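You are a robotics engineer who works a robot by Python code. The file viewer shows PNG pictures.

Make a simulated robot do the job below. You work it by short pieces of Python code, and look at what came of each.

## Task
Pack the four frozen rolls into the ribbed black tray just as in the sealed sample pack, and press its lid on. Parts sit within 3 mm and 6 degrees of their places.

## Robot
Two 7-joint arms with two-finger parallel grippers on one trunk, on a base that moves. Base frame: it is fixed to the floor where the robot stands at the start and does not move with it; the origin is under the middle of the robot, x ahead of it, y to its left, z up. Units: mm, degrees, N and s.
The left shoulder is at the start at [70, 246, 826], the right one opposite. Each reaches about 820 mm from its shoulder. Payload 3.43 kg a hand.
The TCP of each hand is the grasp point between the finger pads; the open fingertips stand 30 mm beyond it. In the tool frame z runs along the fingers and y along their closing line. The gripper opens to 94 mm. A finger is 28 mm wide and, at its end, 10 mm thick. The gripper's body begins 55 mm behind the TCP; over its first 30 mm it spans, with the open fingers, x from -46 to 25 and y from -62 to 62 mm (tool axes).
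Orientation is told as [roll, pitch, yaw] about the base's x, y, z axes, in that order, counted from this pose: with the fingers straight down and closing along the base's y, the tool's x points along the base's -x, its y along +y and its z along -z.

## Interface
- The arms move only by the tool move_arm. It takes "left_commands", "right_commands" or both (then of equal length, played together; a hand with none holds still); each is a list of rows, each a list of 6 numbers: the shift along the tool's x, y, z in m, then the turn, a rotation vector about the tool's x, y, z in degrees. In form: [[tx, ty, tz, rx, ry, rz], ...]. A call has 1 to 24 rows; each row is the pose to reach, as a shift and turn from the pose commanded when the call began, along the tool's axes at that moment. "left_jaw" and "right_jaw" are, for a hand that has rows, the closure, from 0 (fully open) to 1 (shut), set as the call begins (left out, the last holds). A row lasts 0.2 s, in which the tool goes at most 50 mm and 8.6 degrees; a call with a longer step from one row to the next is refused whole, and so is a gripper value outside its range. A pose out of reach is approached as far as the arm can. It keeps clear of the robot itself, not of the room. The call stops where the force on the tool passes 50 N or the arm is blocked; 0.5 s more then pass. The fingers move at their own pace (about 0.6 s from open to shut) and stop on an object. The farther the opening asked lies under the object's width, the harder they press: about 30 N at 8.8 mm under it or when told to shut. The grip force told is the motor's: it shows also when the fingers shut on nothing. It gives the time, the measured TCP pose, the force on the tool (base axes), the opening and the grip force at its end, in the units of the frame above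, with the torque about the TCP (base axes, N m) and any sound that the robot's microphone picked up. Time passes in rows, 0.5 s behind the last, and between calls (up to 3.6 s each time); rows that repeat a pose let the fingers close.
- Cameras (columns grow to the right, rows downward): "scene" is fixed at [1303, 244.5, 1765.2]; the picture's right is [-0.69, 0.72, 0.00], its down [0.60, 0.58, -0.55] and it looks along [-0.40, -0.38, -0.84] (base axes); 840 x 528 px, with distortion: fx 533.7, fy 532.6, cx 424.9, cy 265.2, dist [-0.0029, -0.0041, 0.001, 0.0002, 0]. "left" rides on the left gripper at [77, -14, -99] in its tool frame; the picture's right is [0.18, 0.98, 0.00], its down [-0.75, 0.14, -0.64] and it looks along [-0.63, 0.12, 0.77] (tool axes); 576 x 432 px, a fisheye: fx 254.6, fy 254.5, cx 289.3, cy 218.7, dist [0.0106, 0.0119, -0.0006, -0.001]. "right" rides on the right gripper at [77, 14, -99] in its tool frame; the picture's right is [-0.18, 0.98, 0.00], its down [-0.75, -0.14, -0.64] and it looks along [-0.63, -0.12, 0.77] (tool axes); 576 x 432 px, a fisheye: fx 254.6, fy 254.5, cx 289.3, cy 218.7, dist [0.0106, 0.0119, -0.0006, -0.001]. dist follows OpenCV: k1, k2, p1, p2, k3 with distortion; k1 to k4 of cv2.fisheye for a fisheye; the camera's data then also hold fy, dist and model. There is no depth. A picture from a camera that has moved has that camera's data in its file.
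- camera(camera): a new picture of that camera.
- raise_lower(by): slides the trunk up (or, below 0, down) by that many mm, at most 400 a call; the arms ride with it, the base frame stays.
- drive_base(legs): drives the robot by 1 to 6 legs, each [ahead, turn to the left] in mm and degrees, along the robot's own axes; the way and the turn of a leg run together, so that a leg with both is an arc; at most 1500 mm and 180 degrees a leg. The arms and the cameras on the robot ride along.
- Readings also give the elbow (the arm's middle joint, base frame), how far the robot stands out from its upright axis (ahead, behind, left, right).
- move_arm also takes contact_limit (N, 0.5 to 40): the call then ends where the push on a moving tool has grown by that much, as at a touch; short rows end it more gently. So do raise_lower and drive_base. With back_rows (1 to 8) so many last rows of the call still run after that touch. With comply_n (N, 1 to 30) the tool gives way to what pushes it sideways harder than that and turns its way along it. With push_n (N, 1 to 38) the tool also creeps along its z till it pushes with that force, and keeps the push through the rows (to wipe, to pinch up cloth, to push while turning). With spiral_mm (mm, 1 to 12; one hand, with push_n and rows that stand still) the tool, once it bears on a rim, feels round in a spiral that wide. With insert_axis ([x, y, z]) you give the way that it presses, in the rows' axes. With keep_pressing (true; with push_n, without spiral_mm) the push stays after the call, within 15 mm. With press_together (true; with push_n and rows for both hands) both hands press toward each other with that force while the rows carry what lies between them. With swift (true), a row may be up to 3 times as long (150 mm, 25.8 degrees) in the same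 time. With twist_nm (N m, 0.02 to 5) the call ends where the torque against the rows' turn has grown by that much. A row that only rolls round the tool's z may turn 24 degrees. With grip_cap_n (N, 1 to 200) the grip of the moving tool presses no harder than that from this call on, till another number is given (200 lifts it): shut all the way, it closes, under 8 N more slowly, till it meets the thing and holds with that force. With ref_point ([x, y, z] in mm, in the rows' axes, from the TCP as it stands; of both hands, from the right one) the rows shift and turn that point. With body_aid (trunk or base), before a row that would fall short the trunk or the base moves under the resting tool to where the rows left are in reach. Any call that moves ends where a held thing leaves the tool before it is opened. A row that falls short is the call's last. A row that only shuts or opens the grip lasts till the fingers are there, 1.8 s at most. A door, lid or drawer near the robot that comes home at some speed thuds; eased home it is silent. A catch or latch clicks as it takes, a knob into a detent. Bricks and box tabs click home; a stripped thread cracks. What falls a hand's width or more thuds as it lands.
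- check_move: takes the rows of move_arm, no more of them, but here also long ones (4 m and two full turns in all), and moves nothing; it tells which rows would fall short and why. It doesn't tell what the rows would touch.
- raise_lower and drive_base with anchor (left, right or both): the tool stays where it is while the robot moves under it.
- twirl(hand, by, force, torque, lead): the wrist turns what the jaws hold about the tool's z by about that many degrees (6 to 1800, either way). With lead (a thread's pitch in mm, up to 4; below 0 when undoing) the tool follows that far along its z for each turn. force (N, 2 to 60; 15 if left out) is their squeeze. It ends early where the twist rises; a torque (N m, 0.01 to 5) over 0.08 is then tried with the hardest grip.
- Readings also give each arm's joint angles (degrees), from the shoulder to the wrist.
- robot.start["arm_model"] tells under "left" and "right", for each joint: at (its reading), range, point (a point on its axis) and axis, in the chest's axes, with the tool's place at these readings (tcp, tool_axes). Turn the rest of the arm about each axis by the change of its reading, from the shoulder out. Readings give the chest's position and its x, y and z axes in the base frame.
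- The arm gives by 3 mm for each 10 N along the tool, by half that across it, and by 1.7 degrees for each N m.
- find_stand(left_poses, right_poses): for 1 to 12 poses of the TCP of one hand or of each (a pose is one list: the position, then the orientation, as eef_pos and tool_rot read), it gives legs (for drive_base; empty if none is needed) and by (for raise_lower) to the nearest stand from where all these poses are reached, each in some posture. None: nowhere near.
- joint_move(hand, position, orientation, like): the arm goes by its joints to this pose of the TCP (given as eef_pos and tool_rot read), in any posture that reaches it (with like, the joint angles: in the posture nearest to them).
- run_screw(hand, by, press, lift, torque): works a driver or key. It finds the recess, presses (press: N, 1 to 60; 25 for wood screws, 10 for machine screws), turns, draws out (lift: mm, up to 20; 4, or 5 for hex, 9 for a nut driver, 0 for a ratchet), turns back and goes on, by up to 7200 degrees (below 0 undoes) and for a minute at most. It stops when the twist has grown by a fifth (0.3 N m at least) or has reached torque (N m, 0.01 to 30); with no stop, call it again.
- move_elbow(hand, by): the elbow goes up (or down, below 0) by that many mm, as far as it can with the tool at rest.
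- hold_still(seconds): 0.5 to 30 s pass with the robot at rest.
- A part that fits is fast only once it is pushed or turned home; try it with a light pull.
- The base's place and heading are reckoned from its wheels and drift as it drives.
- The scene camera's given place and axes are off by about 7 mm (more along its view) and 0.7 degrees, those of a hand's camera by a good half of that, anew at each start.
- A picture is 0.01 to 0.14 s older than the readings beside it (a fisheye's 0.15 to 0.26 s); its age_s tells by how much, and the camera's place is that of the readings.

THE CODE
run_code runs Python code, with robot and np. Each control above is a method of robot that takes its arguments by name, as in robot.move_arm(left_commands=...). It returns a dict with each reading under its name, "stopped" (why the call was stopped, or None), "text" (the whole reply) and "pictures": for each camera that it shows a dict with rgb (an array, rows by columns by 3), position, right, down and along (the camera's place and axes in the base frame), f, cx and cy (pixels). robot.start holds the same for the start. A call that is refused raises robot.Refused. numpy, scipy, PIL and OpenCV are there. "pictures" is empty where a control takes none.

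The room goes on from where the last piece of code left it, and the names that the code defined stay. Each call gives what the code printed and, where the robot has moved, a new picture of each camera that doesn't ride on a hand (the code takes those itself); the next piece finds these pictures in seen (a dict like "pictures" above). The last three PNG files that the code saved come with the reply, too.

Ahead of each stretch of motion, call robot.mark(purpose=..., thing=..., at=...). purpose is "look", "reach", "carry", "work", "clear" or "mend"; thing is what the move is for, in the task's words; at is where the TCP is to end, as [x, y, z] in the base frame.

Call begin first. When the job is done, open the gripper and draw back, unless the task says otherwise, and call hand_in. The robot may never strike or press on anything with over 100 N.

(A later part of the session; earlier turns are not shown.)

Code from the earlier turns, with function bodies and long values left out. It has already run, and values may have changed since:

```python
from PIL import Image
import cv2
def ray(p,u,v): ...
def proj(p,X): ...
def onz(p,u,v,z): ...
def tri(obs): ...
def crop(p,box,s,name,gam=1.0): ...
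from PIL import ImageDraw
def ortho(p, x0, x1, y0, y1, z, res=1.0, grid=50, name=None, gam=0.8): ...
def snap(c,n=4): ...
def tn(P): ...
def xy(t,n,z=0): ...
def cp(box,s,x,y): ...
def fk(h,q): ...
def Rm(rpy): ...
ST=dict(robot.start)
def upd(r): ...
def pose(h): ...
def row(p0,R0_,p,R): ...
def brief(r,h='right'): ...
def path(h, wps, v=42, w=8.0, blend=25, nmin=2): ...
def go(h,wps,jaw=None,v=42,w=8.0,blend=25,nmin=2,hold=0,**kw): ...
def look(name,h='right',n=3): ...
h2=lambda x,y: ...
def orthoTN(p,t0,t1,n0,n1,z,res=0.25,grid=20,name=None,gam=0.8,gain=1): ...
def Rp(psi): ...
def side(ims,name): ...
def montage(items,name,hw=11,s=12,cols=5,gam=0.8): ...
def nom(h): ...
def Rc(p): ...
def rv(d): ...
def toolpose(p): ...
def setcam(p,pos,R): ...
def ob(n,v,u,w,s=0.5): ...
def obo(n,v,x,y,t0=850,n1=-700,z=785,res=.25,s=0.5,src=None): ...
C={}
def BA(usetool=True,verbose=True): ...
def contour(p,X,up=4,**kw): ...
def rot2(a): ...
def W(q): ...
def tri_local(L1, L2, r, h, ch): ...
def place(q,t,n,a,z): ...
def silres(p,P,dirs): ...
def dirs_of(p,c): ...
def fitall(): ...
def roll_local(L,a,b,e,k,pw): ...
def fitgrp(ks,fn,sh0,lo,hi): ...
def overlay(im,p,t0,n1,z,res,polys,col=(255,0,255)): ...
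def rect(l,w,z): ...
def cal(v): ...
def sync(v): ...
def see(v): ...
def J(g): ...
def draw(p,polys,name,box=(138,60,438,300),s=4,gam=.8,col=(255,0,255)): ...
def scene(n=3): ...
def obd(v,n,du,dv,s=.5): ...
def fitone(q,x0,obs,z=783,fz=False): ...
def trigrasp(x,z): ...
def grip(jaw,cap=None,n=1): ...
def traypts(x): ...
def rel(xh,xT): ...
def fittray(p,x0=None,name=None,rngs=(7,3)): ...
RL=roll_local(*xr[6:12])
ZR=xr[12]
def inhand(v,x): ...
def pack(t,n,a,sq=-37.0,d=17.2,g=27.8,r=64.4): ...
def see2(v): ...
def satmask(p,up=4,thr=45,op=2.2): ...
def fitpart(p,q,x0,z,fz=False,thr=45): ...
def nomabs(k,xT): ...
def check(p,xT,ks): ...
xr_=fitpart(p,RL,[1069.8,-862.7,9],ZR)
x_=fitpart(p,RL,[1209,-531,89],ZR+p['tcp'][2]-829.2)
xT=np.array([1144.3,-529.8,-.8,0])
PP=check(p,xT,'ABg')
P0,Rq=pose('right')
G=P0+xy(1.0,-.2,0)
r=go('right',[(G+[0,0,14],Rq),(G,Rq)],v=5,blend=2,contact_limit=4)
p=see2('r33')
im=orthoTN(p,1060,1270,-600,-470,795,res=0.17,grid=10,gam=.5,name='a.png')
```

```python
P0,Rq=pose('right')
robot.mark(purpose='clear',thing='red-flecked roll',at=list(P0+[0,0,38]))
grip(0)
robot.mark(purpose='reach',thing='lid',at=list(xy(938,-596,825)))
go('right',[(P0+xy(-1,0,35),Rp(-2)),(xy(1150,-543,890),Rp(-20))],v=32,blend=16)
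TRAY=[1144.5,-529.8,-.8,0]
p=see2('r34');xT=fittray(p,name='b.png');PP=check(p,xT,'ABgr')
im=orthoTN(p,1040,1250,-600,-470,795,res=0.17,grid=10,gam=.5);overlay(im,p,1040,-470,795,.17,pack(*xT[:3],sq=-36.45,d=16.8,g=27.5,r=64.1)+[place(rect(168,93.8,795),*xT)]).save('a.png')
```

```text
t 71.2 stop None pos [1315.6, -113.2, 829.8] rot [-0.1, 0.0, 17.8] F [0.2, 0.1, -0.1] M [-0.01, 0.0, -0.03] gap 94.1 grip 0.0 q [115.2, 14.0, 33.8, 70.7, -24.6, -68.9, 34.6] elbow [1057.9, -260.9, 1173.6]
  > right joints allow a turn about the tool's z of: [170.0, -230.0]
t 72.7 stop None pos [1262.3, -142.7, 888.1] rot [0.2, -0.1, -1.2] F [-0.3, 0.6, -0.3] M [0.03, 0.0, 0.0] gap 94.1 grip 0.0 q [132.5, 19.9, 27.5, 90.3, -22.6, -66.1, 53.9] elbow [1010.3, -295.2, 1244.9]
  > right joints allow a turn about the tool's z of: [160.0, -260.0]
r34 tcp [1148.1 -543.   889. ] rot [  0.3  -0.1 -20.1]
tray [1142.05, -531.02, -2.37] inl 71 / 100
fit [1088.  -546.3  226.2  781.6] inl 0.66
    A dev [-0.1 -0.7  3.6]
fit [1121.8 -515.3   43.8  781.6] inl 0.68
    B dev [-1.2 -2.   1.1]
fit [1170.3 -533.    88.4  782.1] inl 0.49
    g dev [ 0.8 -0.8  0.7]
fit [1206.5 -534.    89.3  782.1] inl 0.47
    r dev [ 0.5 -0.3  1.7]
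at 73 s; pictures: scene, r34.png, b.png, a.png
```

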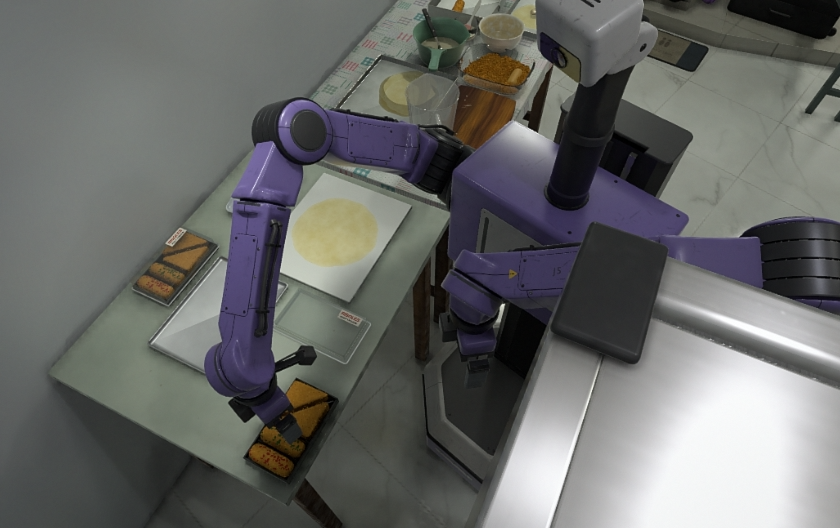

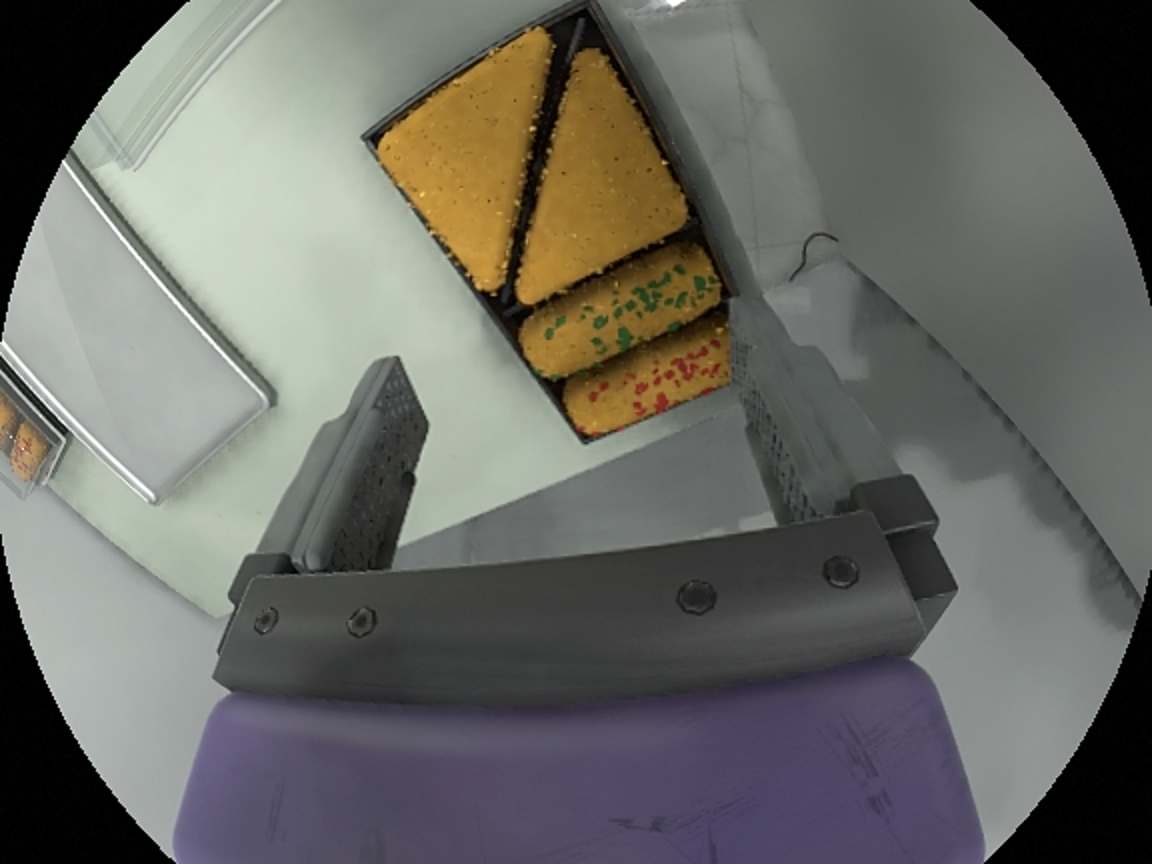

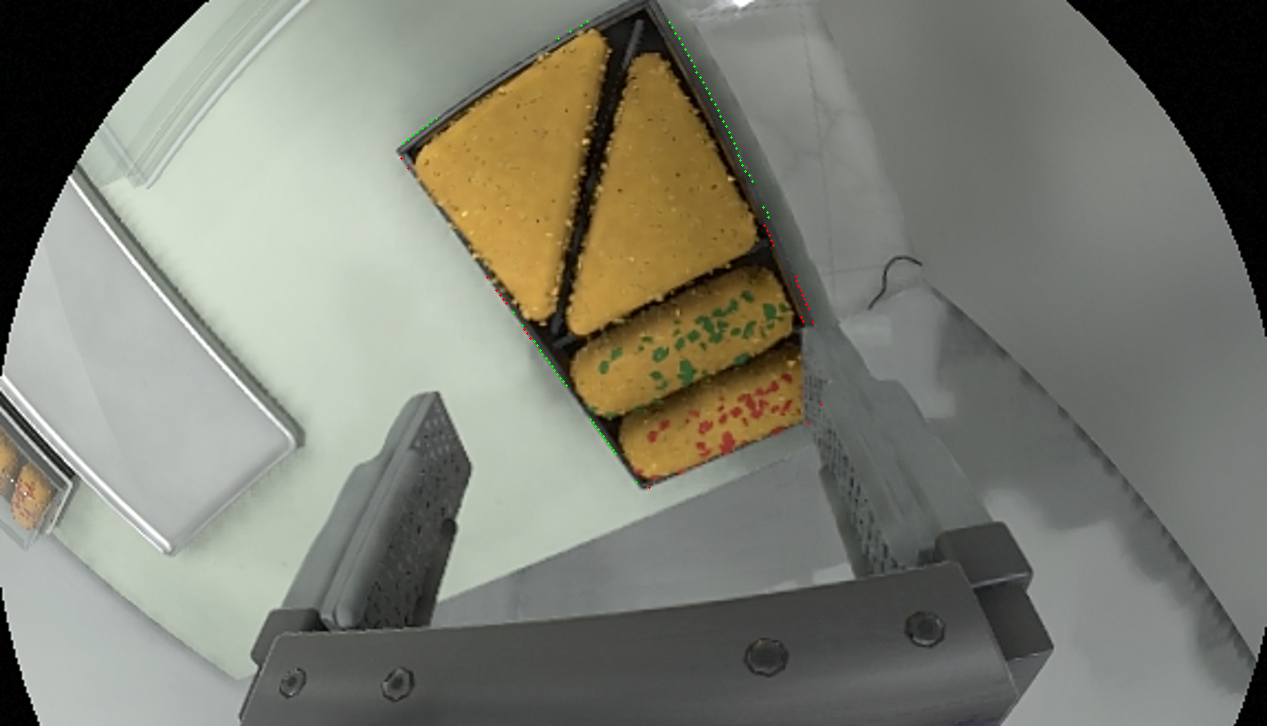

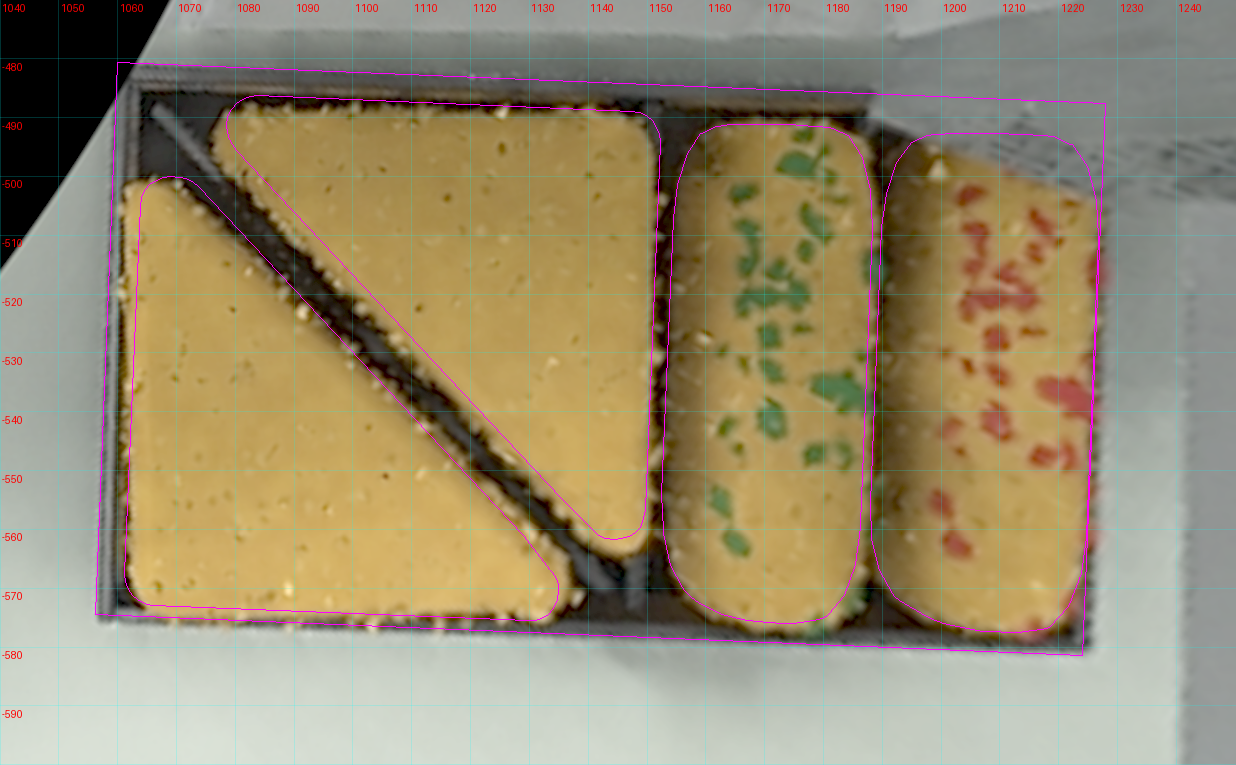

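```python
go('right',[(xy(938.5,-595,868),Rp(-91))],v=40,w=8,hold=1)
p=see2('r35')
orthoTN(p,870,1010,-700,-490,808.4,res=0.18,grid=10,name='a.png',gam=1.3)
print(tn(p['position']))
S3=scene();xT=fittray(S3,[1145,-531,-1],rngs=(3,2));PP=check(S3,xT,'ABgr')
```

```text
t 75.6 stop None pos [1082.7, -260.9, 869.1] rot [-0.1, -0.3, -72.1] F [-0.6, -0.1, -0.1] M [0.01, -0.02, 0.0] gap 94.1 grip 0.1 q [164.2, 16.5, -6.8, 134.3, -19.3, -35.6, 98.1] elbow [894.1, -301.4, 1334.4]
  > right joints allow a turn about the tool's z of: [130.0, -320.0]
r35 tcp [ 940.6 -595.3  869.7] rot [ -0.1  -0.2 -90.9]
[ 958.8 -520.3  962.5]
tray [1151.24, -530.05, -1.11] inl 143 / 151
fit [1091.3 -547.2  226.2  781.6] inl 0.61
    A dev [-6.3 -1.5  2.3]
fit [1123.4 -519.9   45.6  781.6] inl 0.68
    B dev [-8.4 -7.2  1.7]
fit [1173.6 -533.1   90.1  782.1] inl 0.97
    g dev [-5.  -2.6  1.2]
fit [1209.7 -533.4   88.7  782.1] inl 1.0
    r dev [-5.6 -2.2 -0.2]
at 76 s; pictures: scene, r35.png, a.png
```

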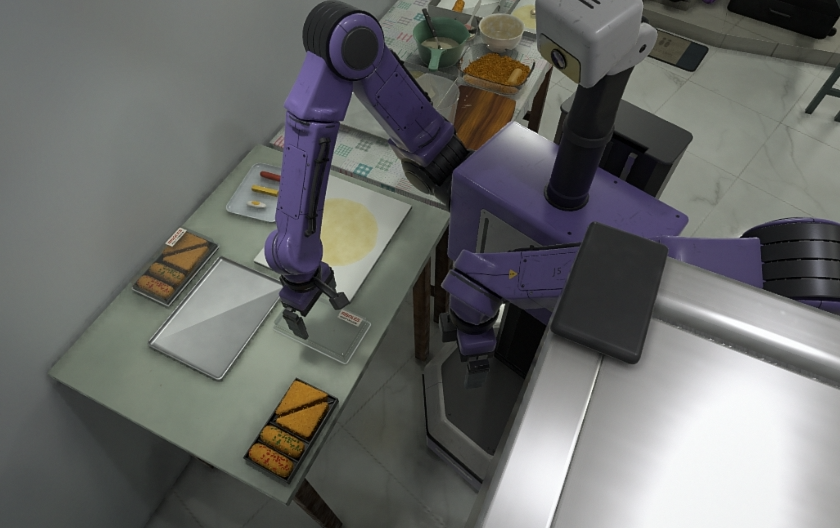

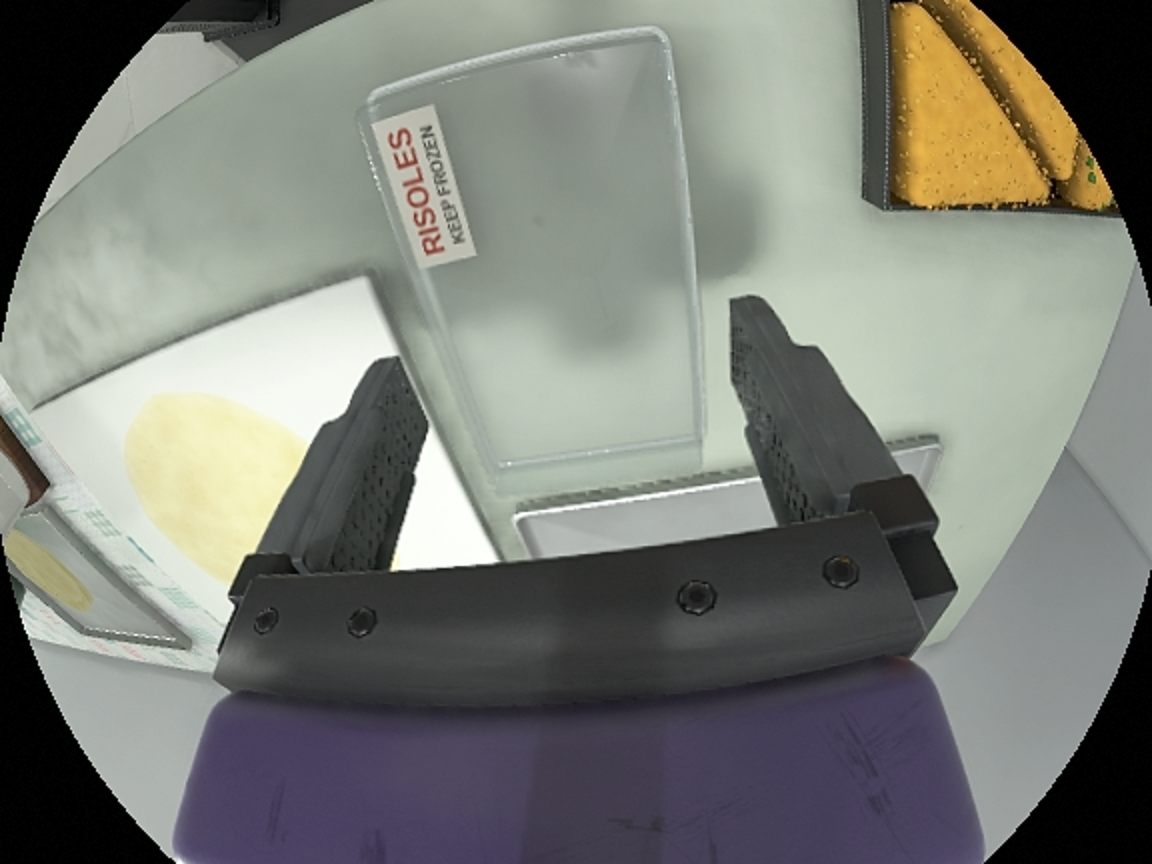

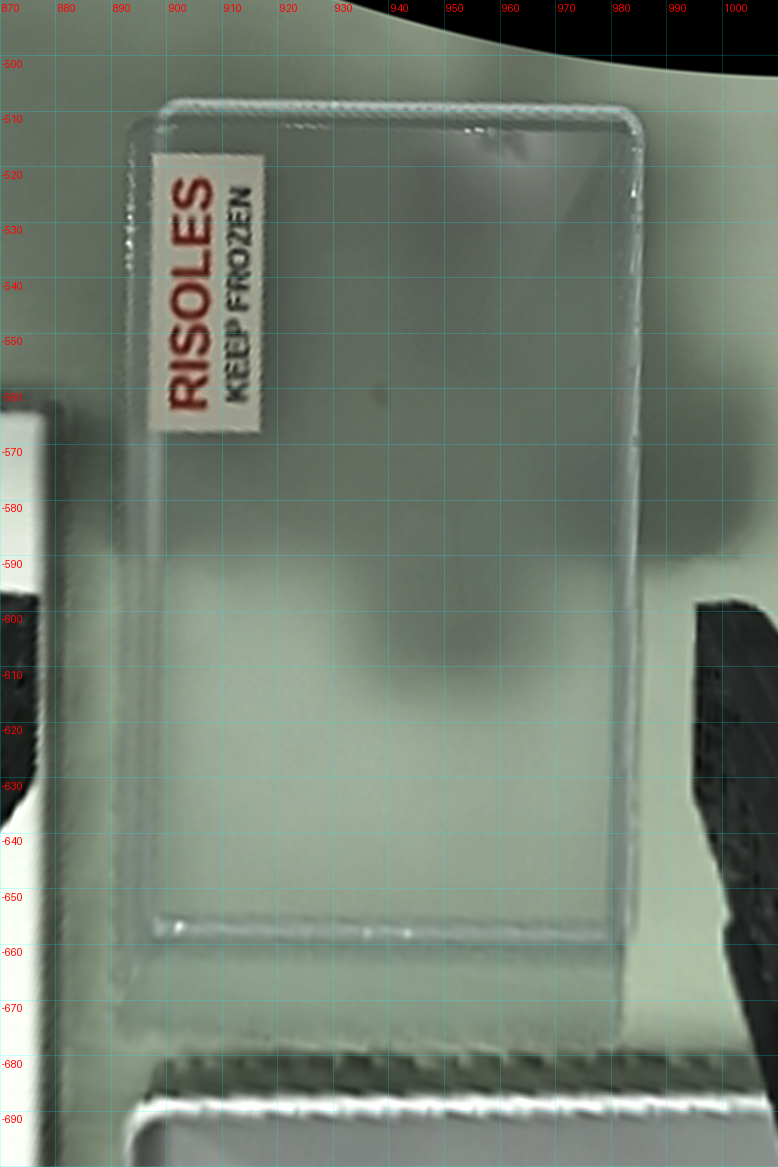

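```python
def orthoL(p,c,ang,u0,u1,v0,v1,z,res,ry=None,grid=5,norm=True):
    ry=ry or res
    us=np.arange(u0,u1,res)+res/2;vs=np.arange(v1,v0,-ry)-ry/2
    U,Vv=np.meshgrid(us,vs);q=np.c_[U.ravel(),Vv.ravel()]@rot2(ang).T+c
    uv=proj(p,W(np.c_[q,np.full(len(q),z)])).astype(np.float32)
    a=cv2.remap(p['rgb'].astype(np.float32),uv[:,0].reshape(U.shape),uv[:,1].reshape(U.shape),cv2.INTER_CUBIC)
    lo,hi=np.percentile(a,[2,97]);b=(255*np.clip((a-lo)/(hi-lo),0,1)).astype(np.uint8)
    im=Image.fromarray(b);d=ImageDraw.Draw(im,'RGBA')
    for x in np.arange(np.ceil(u0/grid)*grid,u1,grid):
        d.line([((x-u0)/res,0),((x-u0)/res,im.height)],fill=(255,0,0,70));d.text(((x-u0)/res+2,2),str(int(x)),fill=(255,0,0,255))
    for y in np.arange(np.ceil(v0/grid)*grid,v1,grid):
        d.line([(0,(v1-y)/ry),(im.width if ry==res else 10,(v1-y)/ry)],fill=(255,0,0,70));d.text((2,(v1-y)/ry+2),str(int(y)),fill=(255,0,0,255))
    return im
LC=np.array([938.2,-594.5]);LA=-0.95
side([orthoL(p,LC,LA,-56,-34,-92,92,808.4,.04,.2),orthoL(p,LC,LA,36,56,-92,92,808.4,.04,.2)],'a.png')
side([orthoL(C['r2'],LC+[1,.5],LA,-56,-34,-92,92,808.4,.04,.2),orthoL(C['r2'],LC+[1,.5],LA,36,56,-92,92,808.4,.04,.2)],'b.png')
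side([crop(C['r6'],(395,150,505,300),6,'x.png',1.3),crop(C['r19'],(30,130,150,240),6,'x.png',1.5)],'c.png')
```

```text
at 76 s; pictures: b.png, x.png, c.png
```

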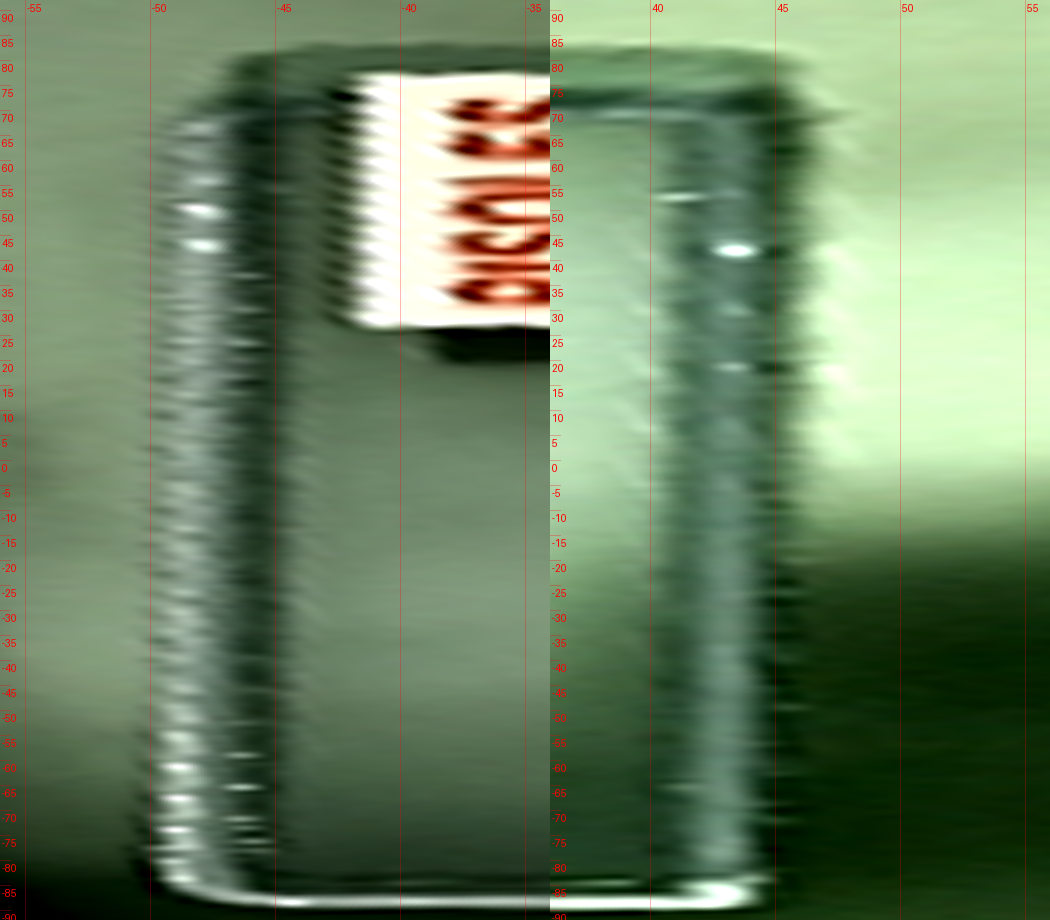

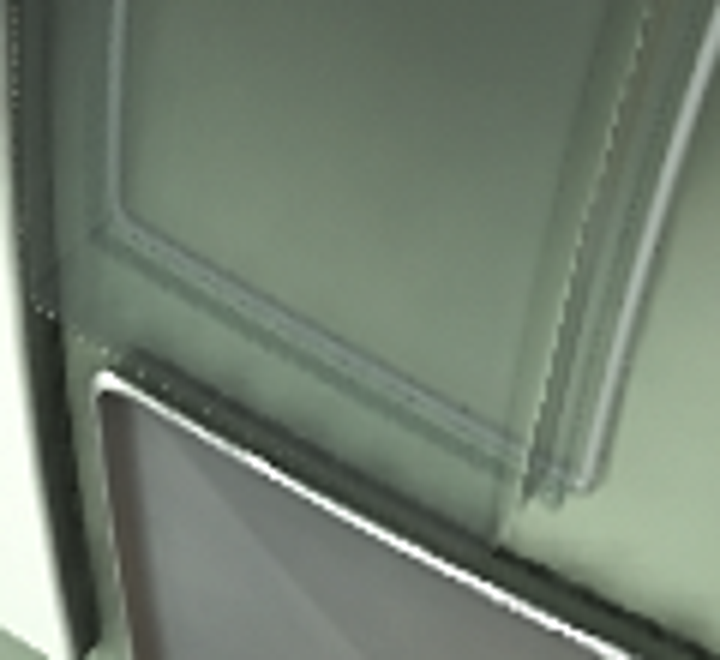

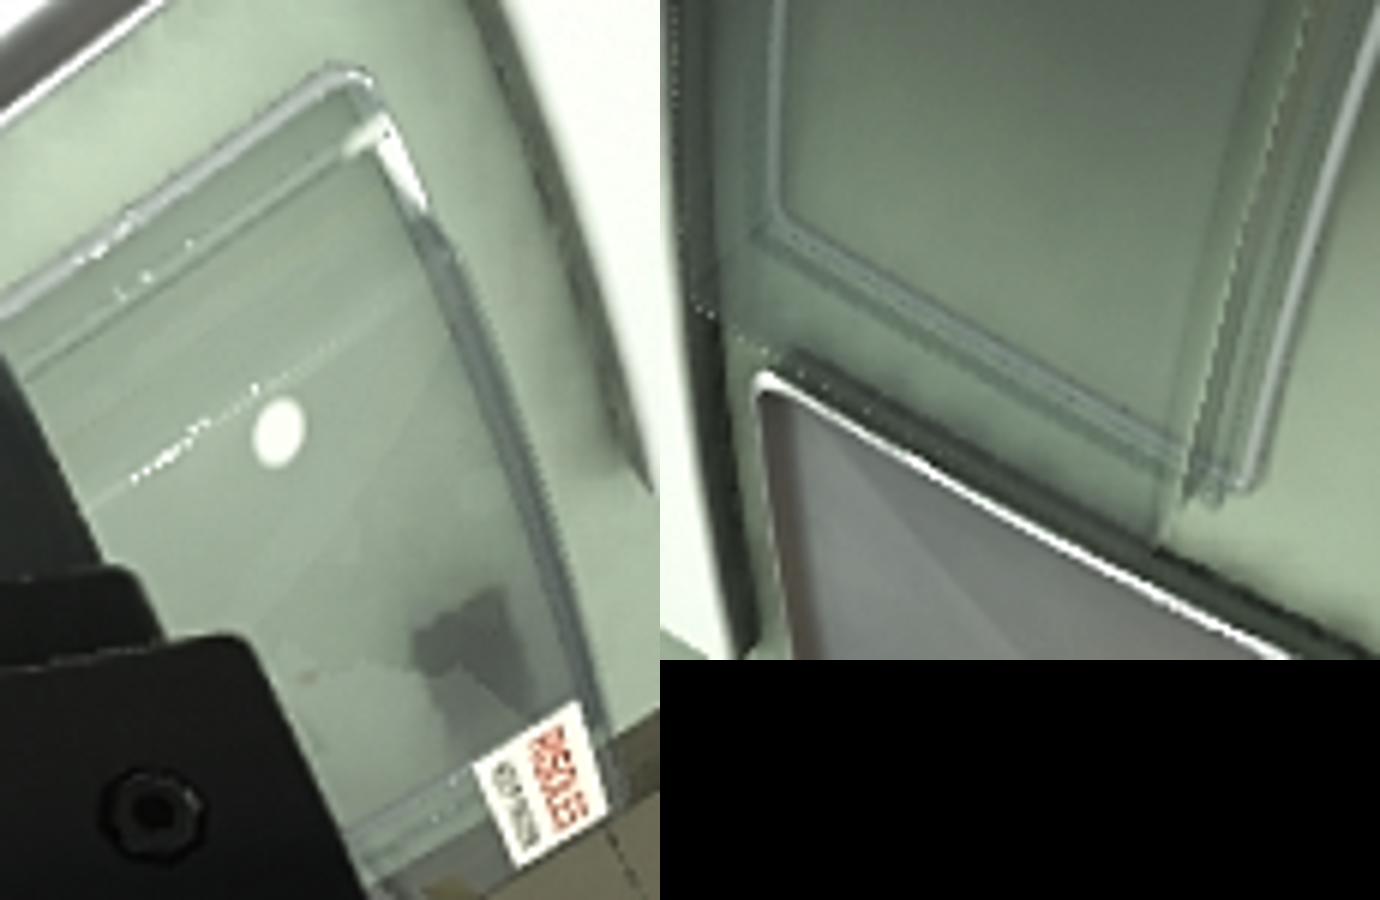

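```python
q=snap('right',10);p['rgb']=q['rgb']
side([orthoL(p,LC,LA,-56,-34,-92,92,808.4,.04,.2),orthoL(p,LC,LA,36,56,-92,92,808.4,.04,.2)],'a.png')
side([orthoL(p,LC,LA,-58,-38,-92,92,780,.04,.2),orthoL(p,LC,LA,38,58,-92,92,780,.04,.2)],'b.png')
im=orthoTN(S3,1040,1240,-600,-470,795,res=0.2,grid=10,gam=.5);overlay(im,S3,1040,-470,795,.2,pack(1145.5,-531.5,-1,sq=-36.45,d=16.8,g=27.5,r=64.1)+[place(rect(168,93.8,795),1145.5,-531.5,-1,0)]).save('c.png')
```

```text
at 76 s; pictures: a.png, b.png, c.png
```

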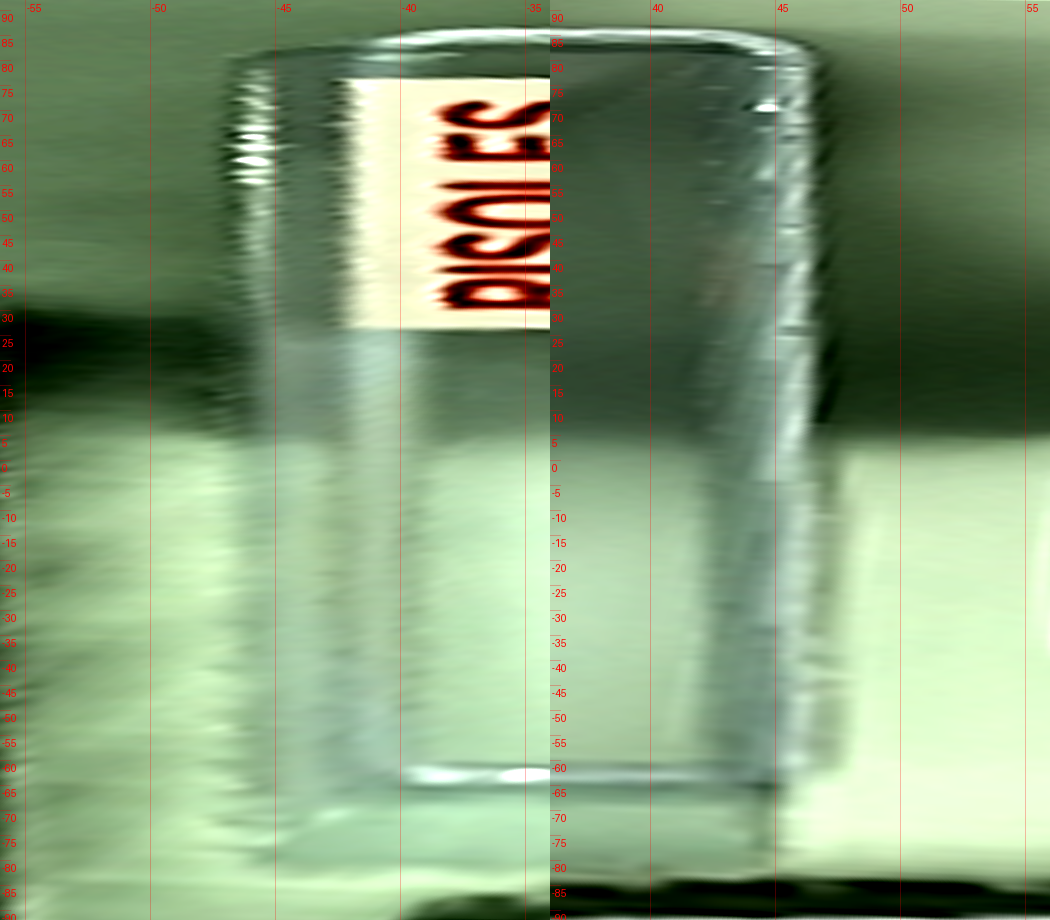

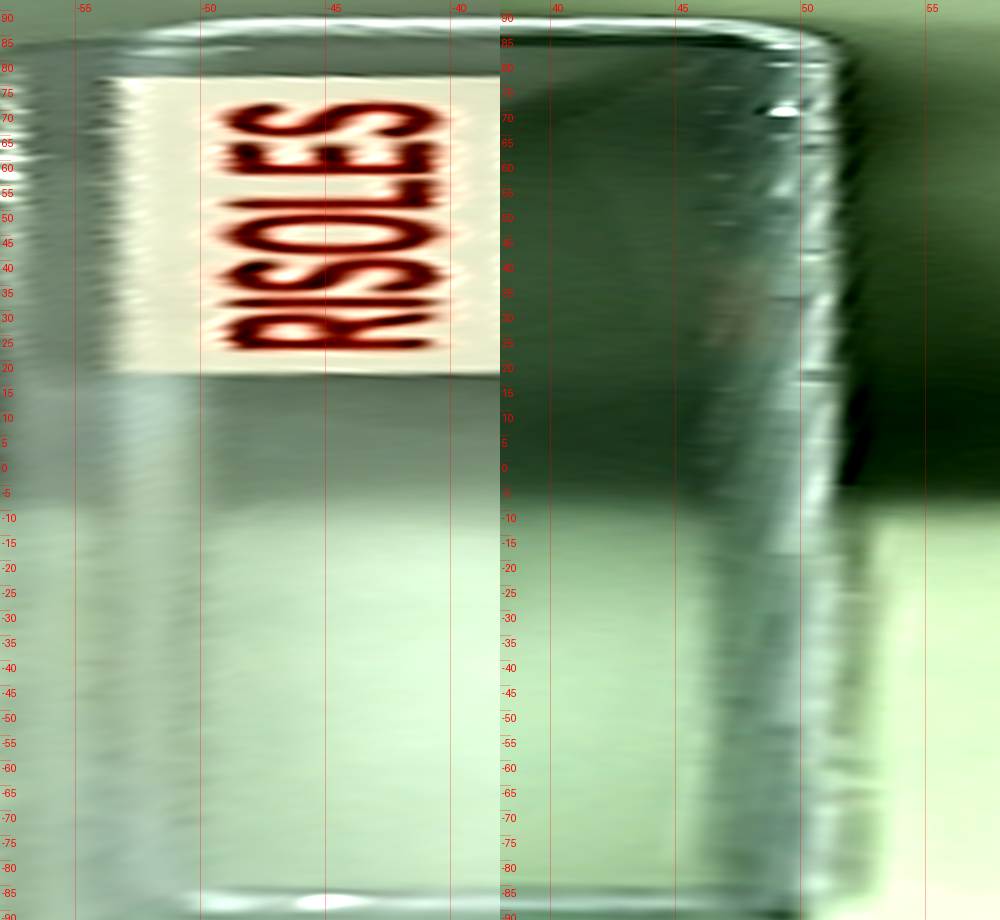

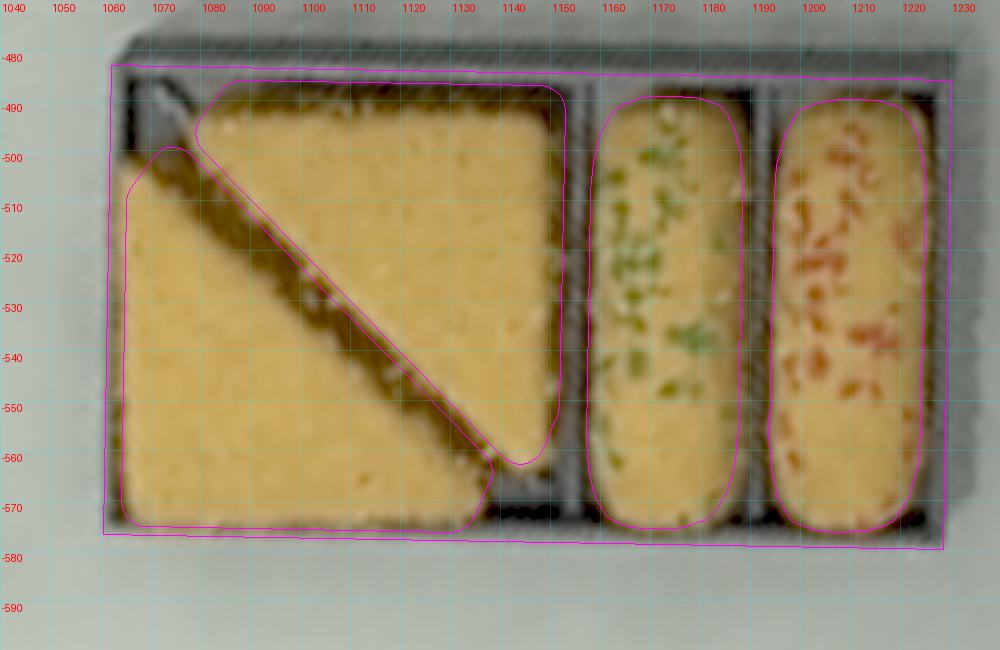

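```python
LC=np.array([937.4,-594.0])
print('sample label',tn(tri([(C['r16'],*h2(241,573)),(C['S'],*cp((125,220),10,470,268)),(C['r1'],*h2(148,330)),(C['r19'],*h2(157,641))])[0]))
r=go('right',[(xy(*LC,855),Rp(-90.95)),(xy(*LC,843),Rp(-90.95))],v=10,blend=4,hold=1)
p=see2('r36');tc=tn(p['tcp']);ps=ST['right_tool_rot'][2]-18.8+90
side([orthoL(p,tc[:2],ps,-56,-34,-92,92,808.4,.04,.2),orthoL(p,tc[:2],ps,36,56,-92,92,808.4,.04,.2)],'a.png')
```

```text
sample label [ 924.6 -985.5  813.8]
t 76.7 stop None pos [1078.9, -259.5, 843.3] rot [-0.2, -0.3, -72.0] F [-0.1, -0.2, -0.5] M [-0.03, 0.03, -0.04] gap 94.1 grip 0.1 q [159.1, 15.4, -7.0, 134.5, -21.7, -29.3, 97.3] elbow [919.1, -294.8, 1324.9]
  > right joints allow a turn about the tool's z of: [130.0, -320.0]
r36 tcp [ 936.7 -594.1  843.1] rot [ -0.2  -0.3 -90.9]
at 77 s; pictures: scene, r36.png, a.png
```

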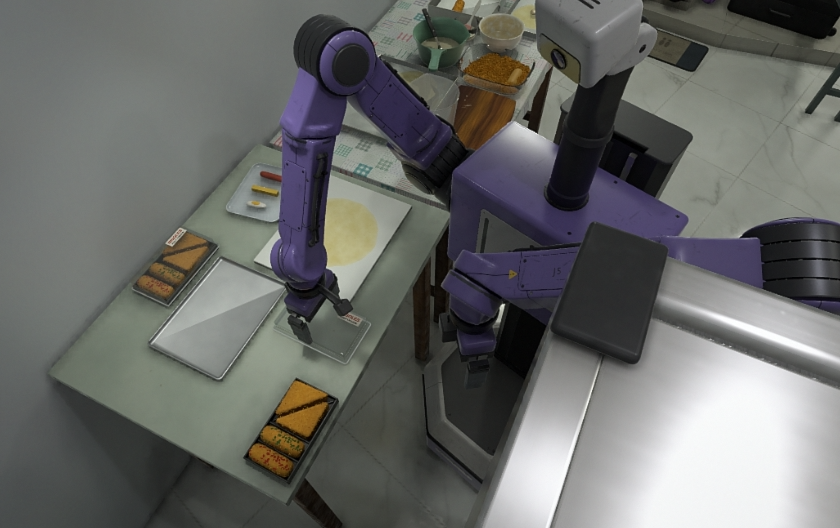

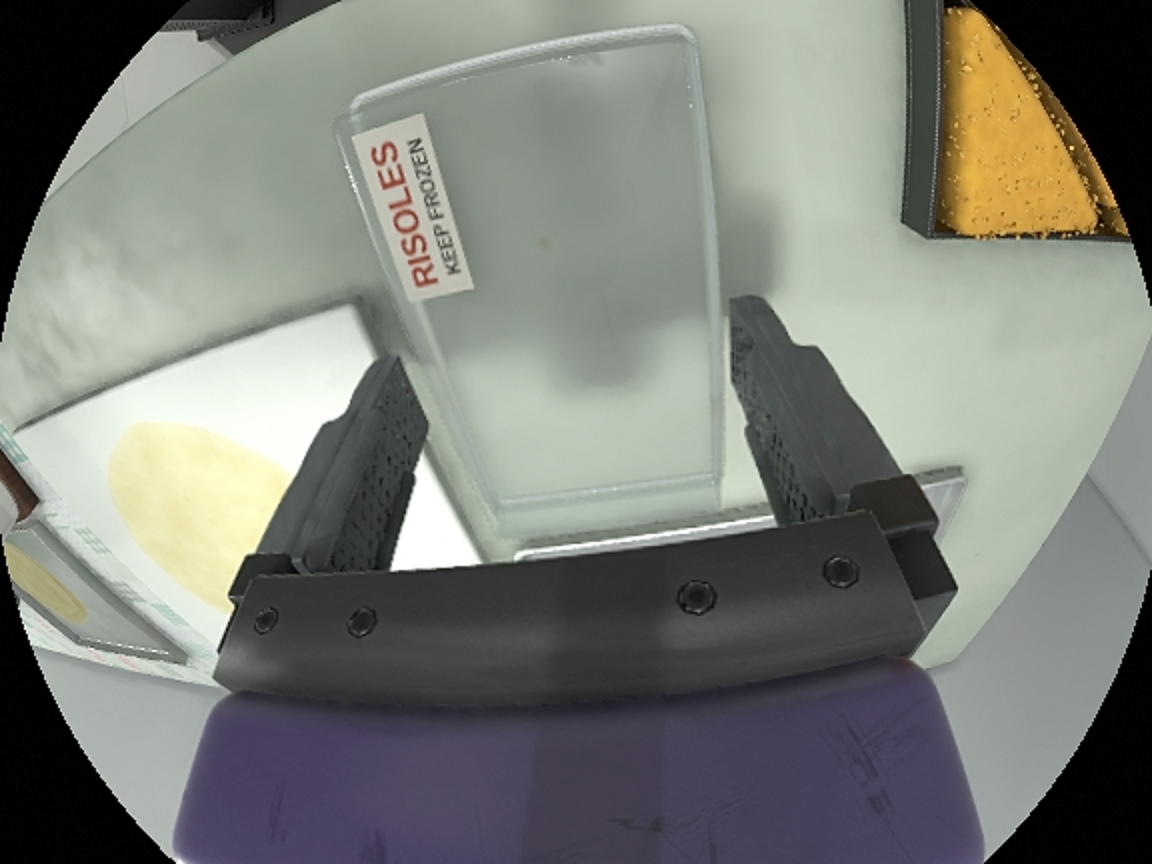

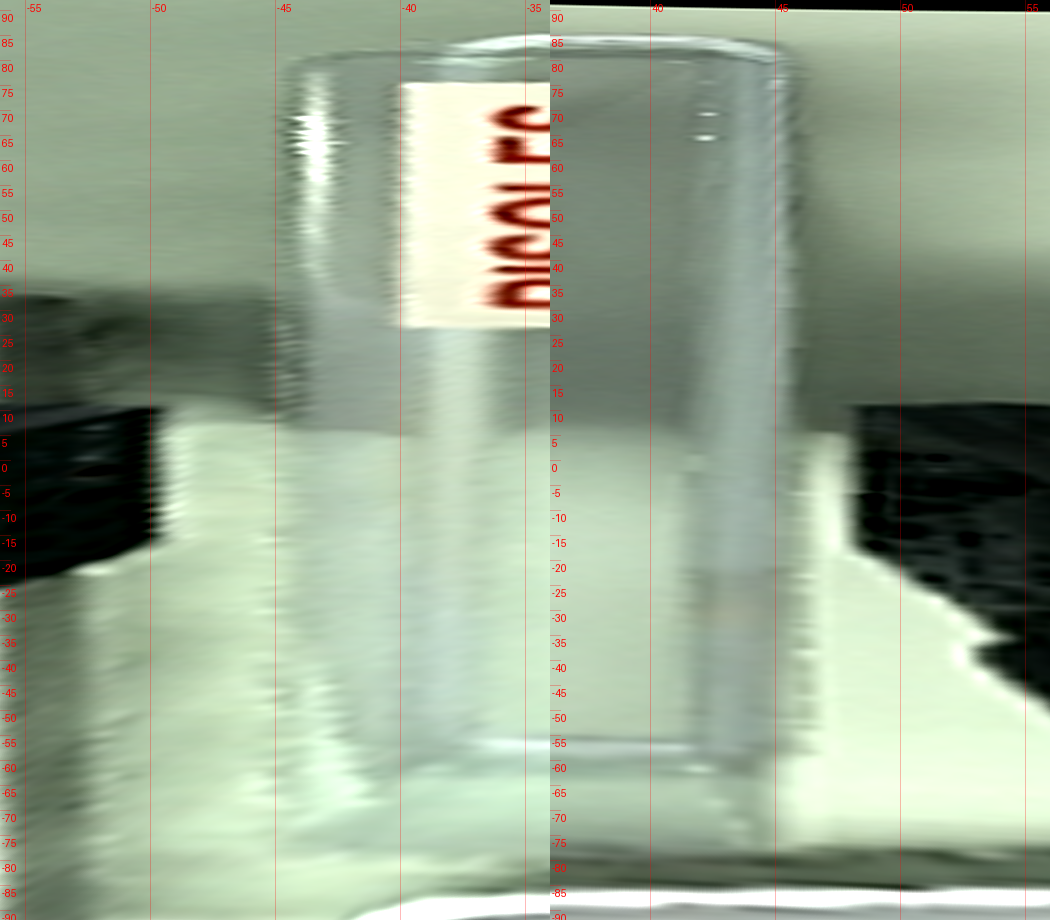

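```python
P0,Rq=pose('right');G=P0.copy();G[2]=823.5
r=go('right',[(G,Rq)],v=5,contact_limit=4)
p=see2('r37');tc=tn(p['tcp']);ps=ST['right_tool_rot'][2]-18.8+90
side([orthoL(p,tc[:2],ps,-56,-34,-92,92,808.4,.04,.2),orthoL(p,tc[:2],ps,36,56,-92,92,808.4,.04,.2)],'a.png')
```

```text
t 77.9 stop stopped in row 3 (right hand): the force on the tool changed by as much as was asked; the commanded pose now lies on the row's line, as far along as the tool got pos [1078.3, -259.6, 839.6] rot [-0.2, -0.3, -72.0] F [-0.3, 0.5, 0.4] M [0.03, -0.02, -0.02] gap 94.1 grip 0.1 q [158.3, 15.2, -7.0, 134.3, -21.8, -28.5, 96.9] elbow [920.7, -293.0, 1321.3]
  > right joints allow a turn about the tool's z of: [130.0, -320.0]
  > stopped in row 3 (right hand): the force on the tool changed by as much as was asked; the commanded pose now lies on the row's line, as far along as the tool got
r37 tcp [ 937.4 -593.8  838.9] rot [ -0.2  -0.2 -90.8]
at 78 s; pictures: scene, r37.png, a.png
```

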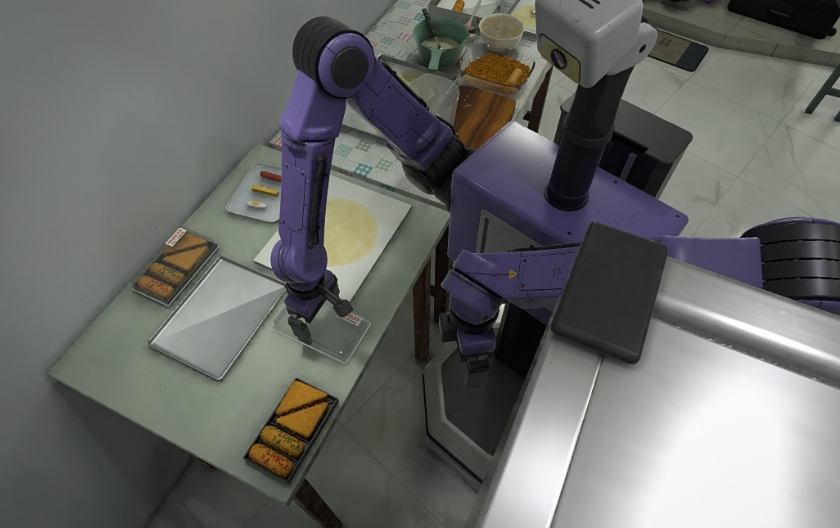

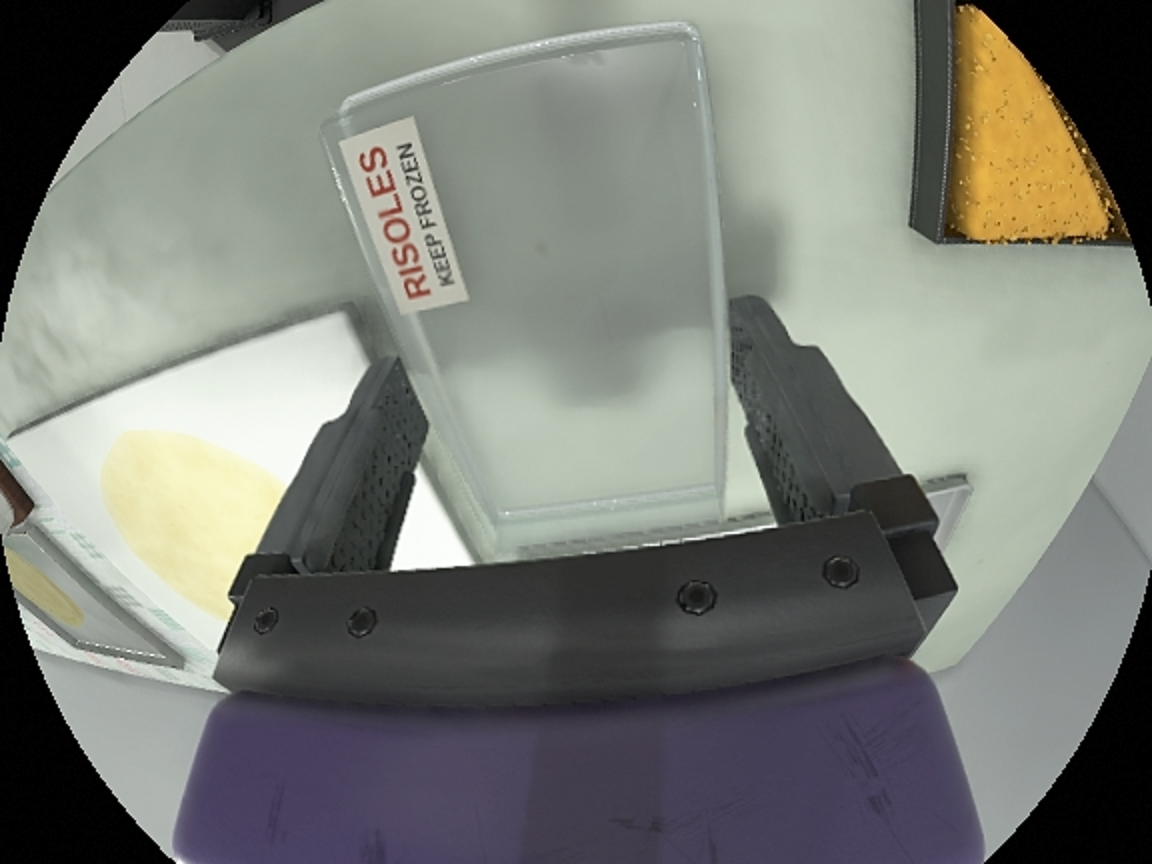

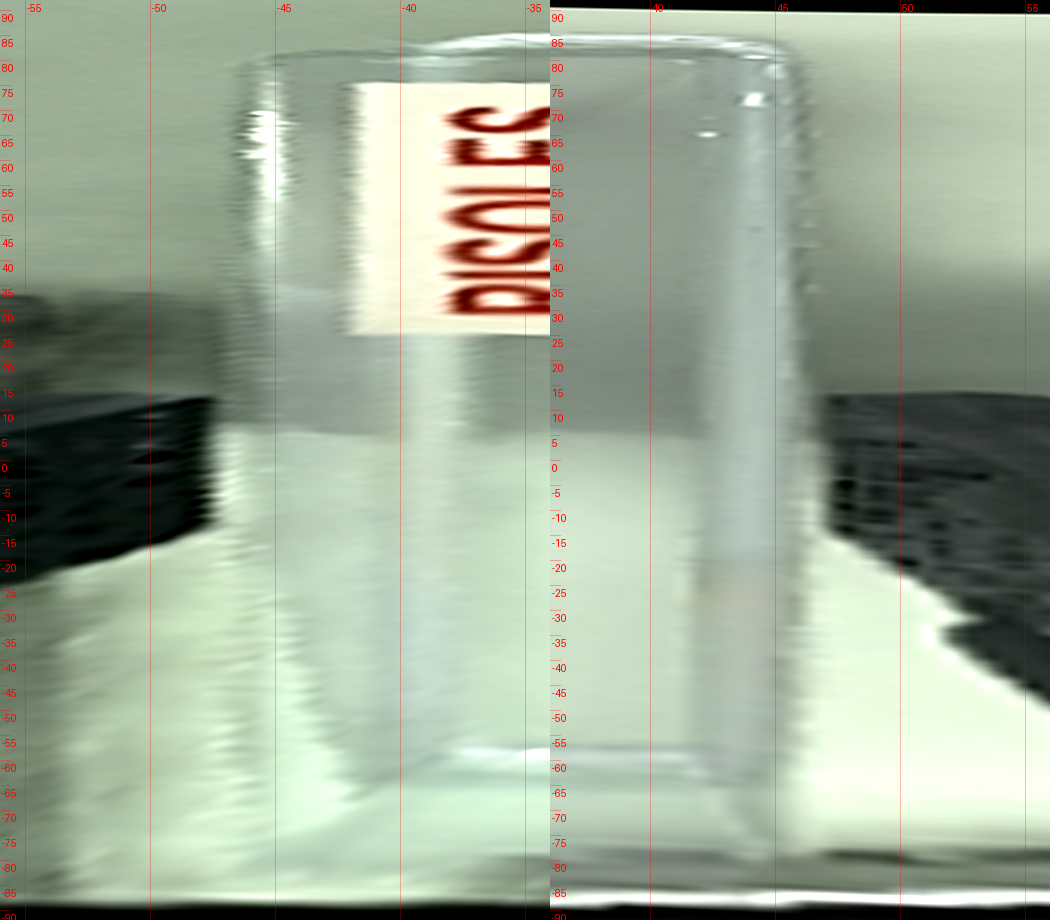

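```python
def rows(lst,**kw):
    r=upd(robot.move_arm(right_commands=[[a[0]/1000,a[1]/1000,a[2]/1000]+list(a[3:] or (0,0,0)) for a in lst],**kw));brief(r);return r
r=rows([(0,0,-1.5),(0,-.6,-1.5),(0,-.6,0),(0,-.6,2),(0,-.6,2)])
p=see2('r38');tc=tn(p['tcp']);ps=ST['right_tool_rot'][2]-18.8+90
print('M tool',(p['Rt'].T@r['right_wrist_torque']).round(3).tolist())
side([orthoL(p,tc[:2],ps,-56,-34,-92,92,808.4,.04,.2),orthoL(p,tc[:2],ps,36,56,-92,92,808.4,.04,.2)],'a.png')
```

```text
t 79.0 stop None pos [1079.3, -261.3, 838.8] rot [-0.2, -0.3, -72.0] F [-0.6, -0.3, -1.2] M [0.02, -0.01, 0.02] gap 94.1 grip 0.2 q [158.0, 15.1, -7.1, 134.3, -21.9, -28.1, 96.8] elbow [920.7, -292.6, 1324.2]
  > right joints allow a turn about the tool's z of: [140.0, -320.0]
r38 tcp [ 936.4 -594.1  838.3] rot [ -0.1  -0.3 -90.9]
M tool [-0.016, 0.016, -0.02]
at 79 s; pictures: scene, r38.png, a.png
```

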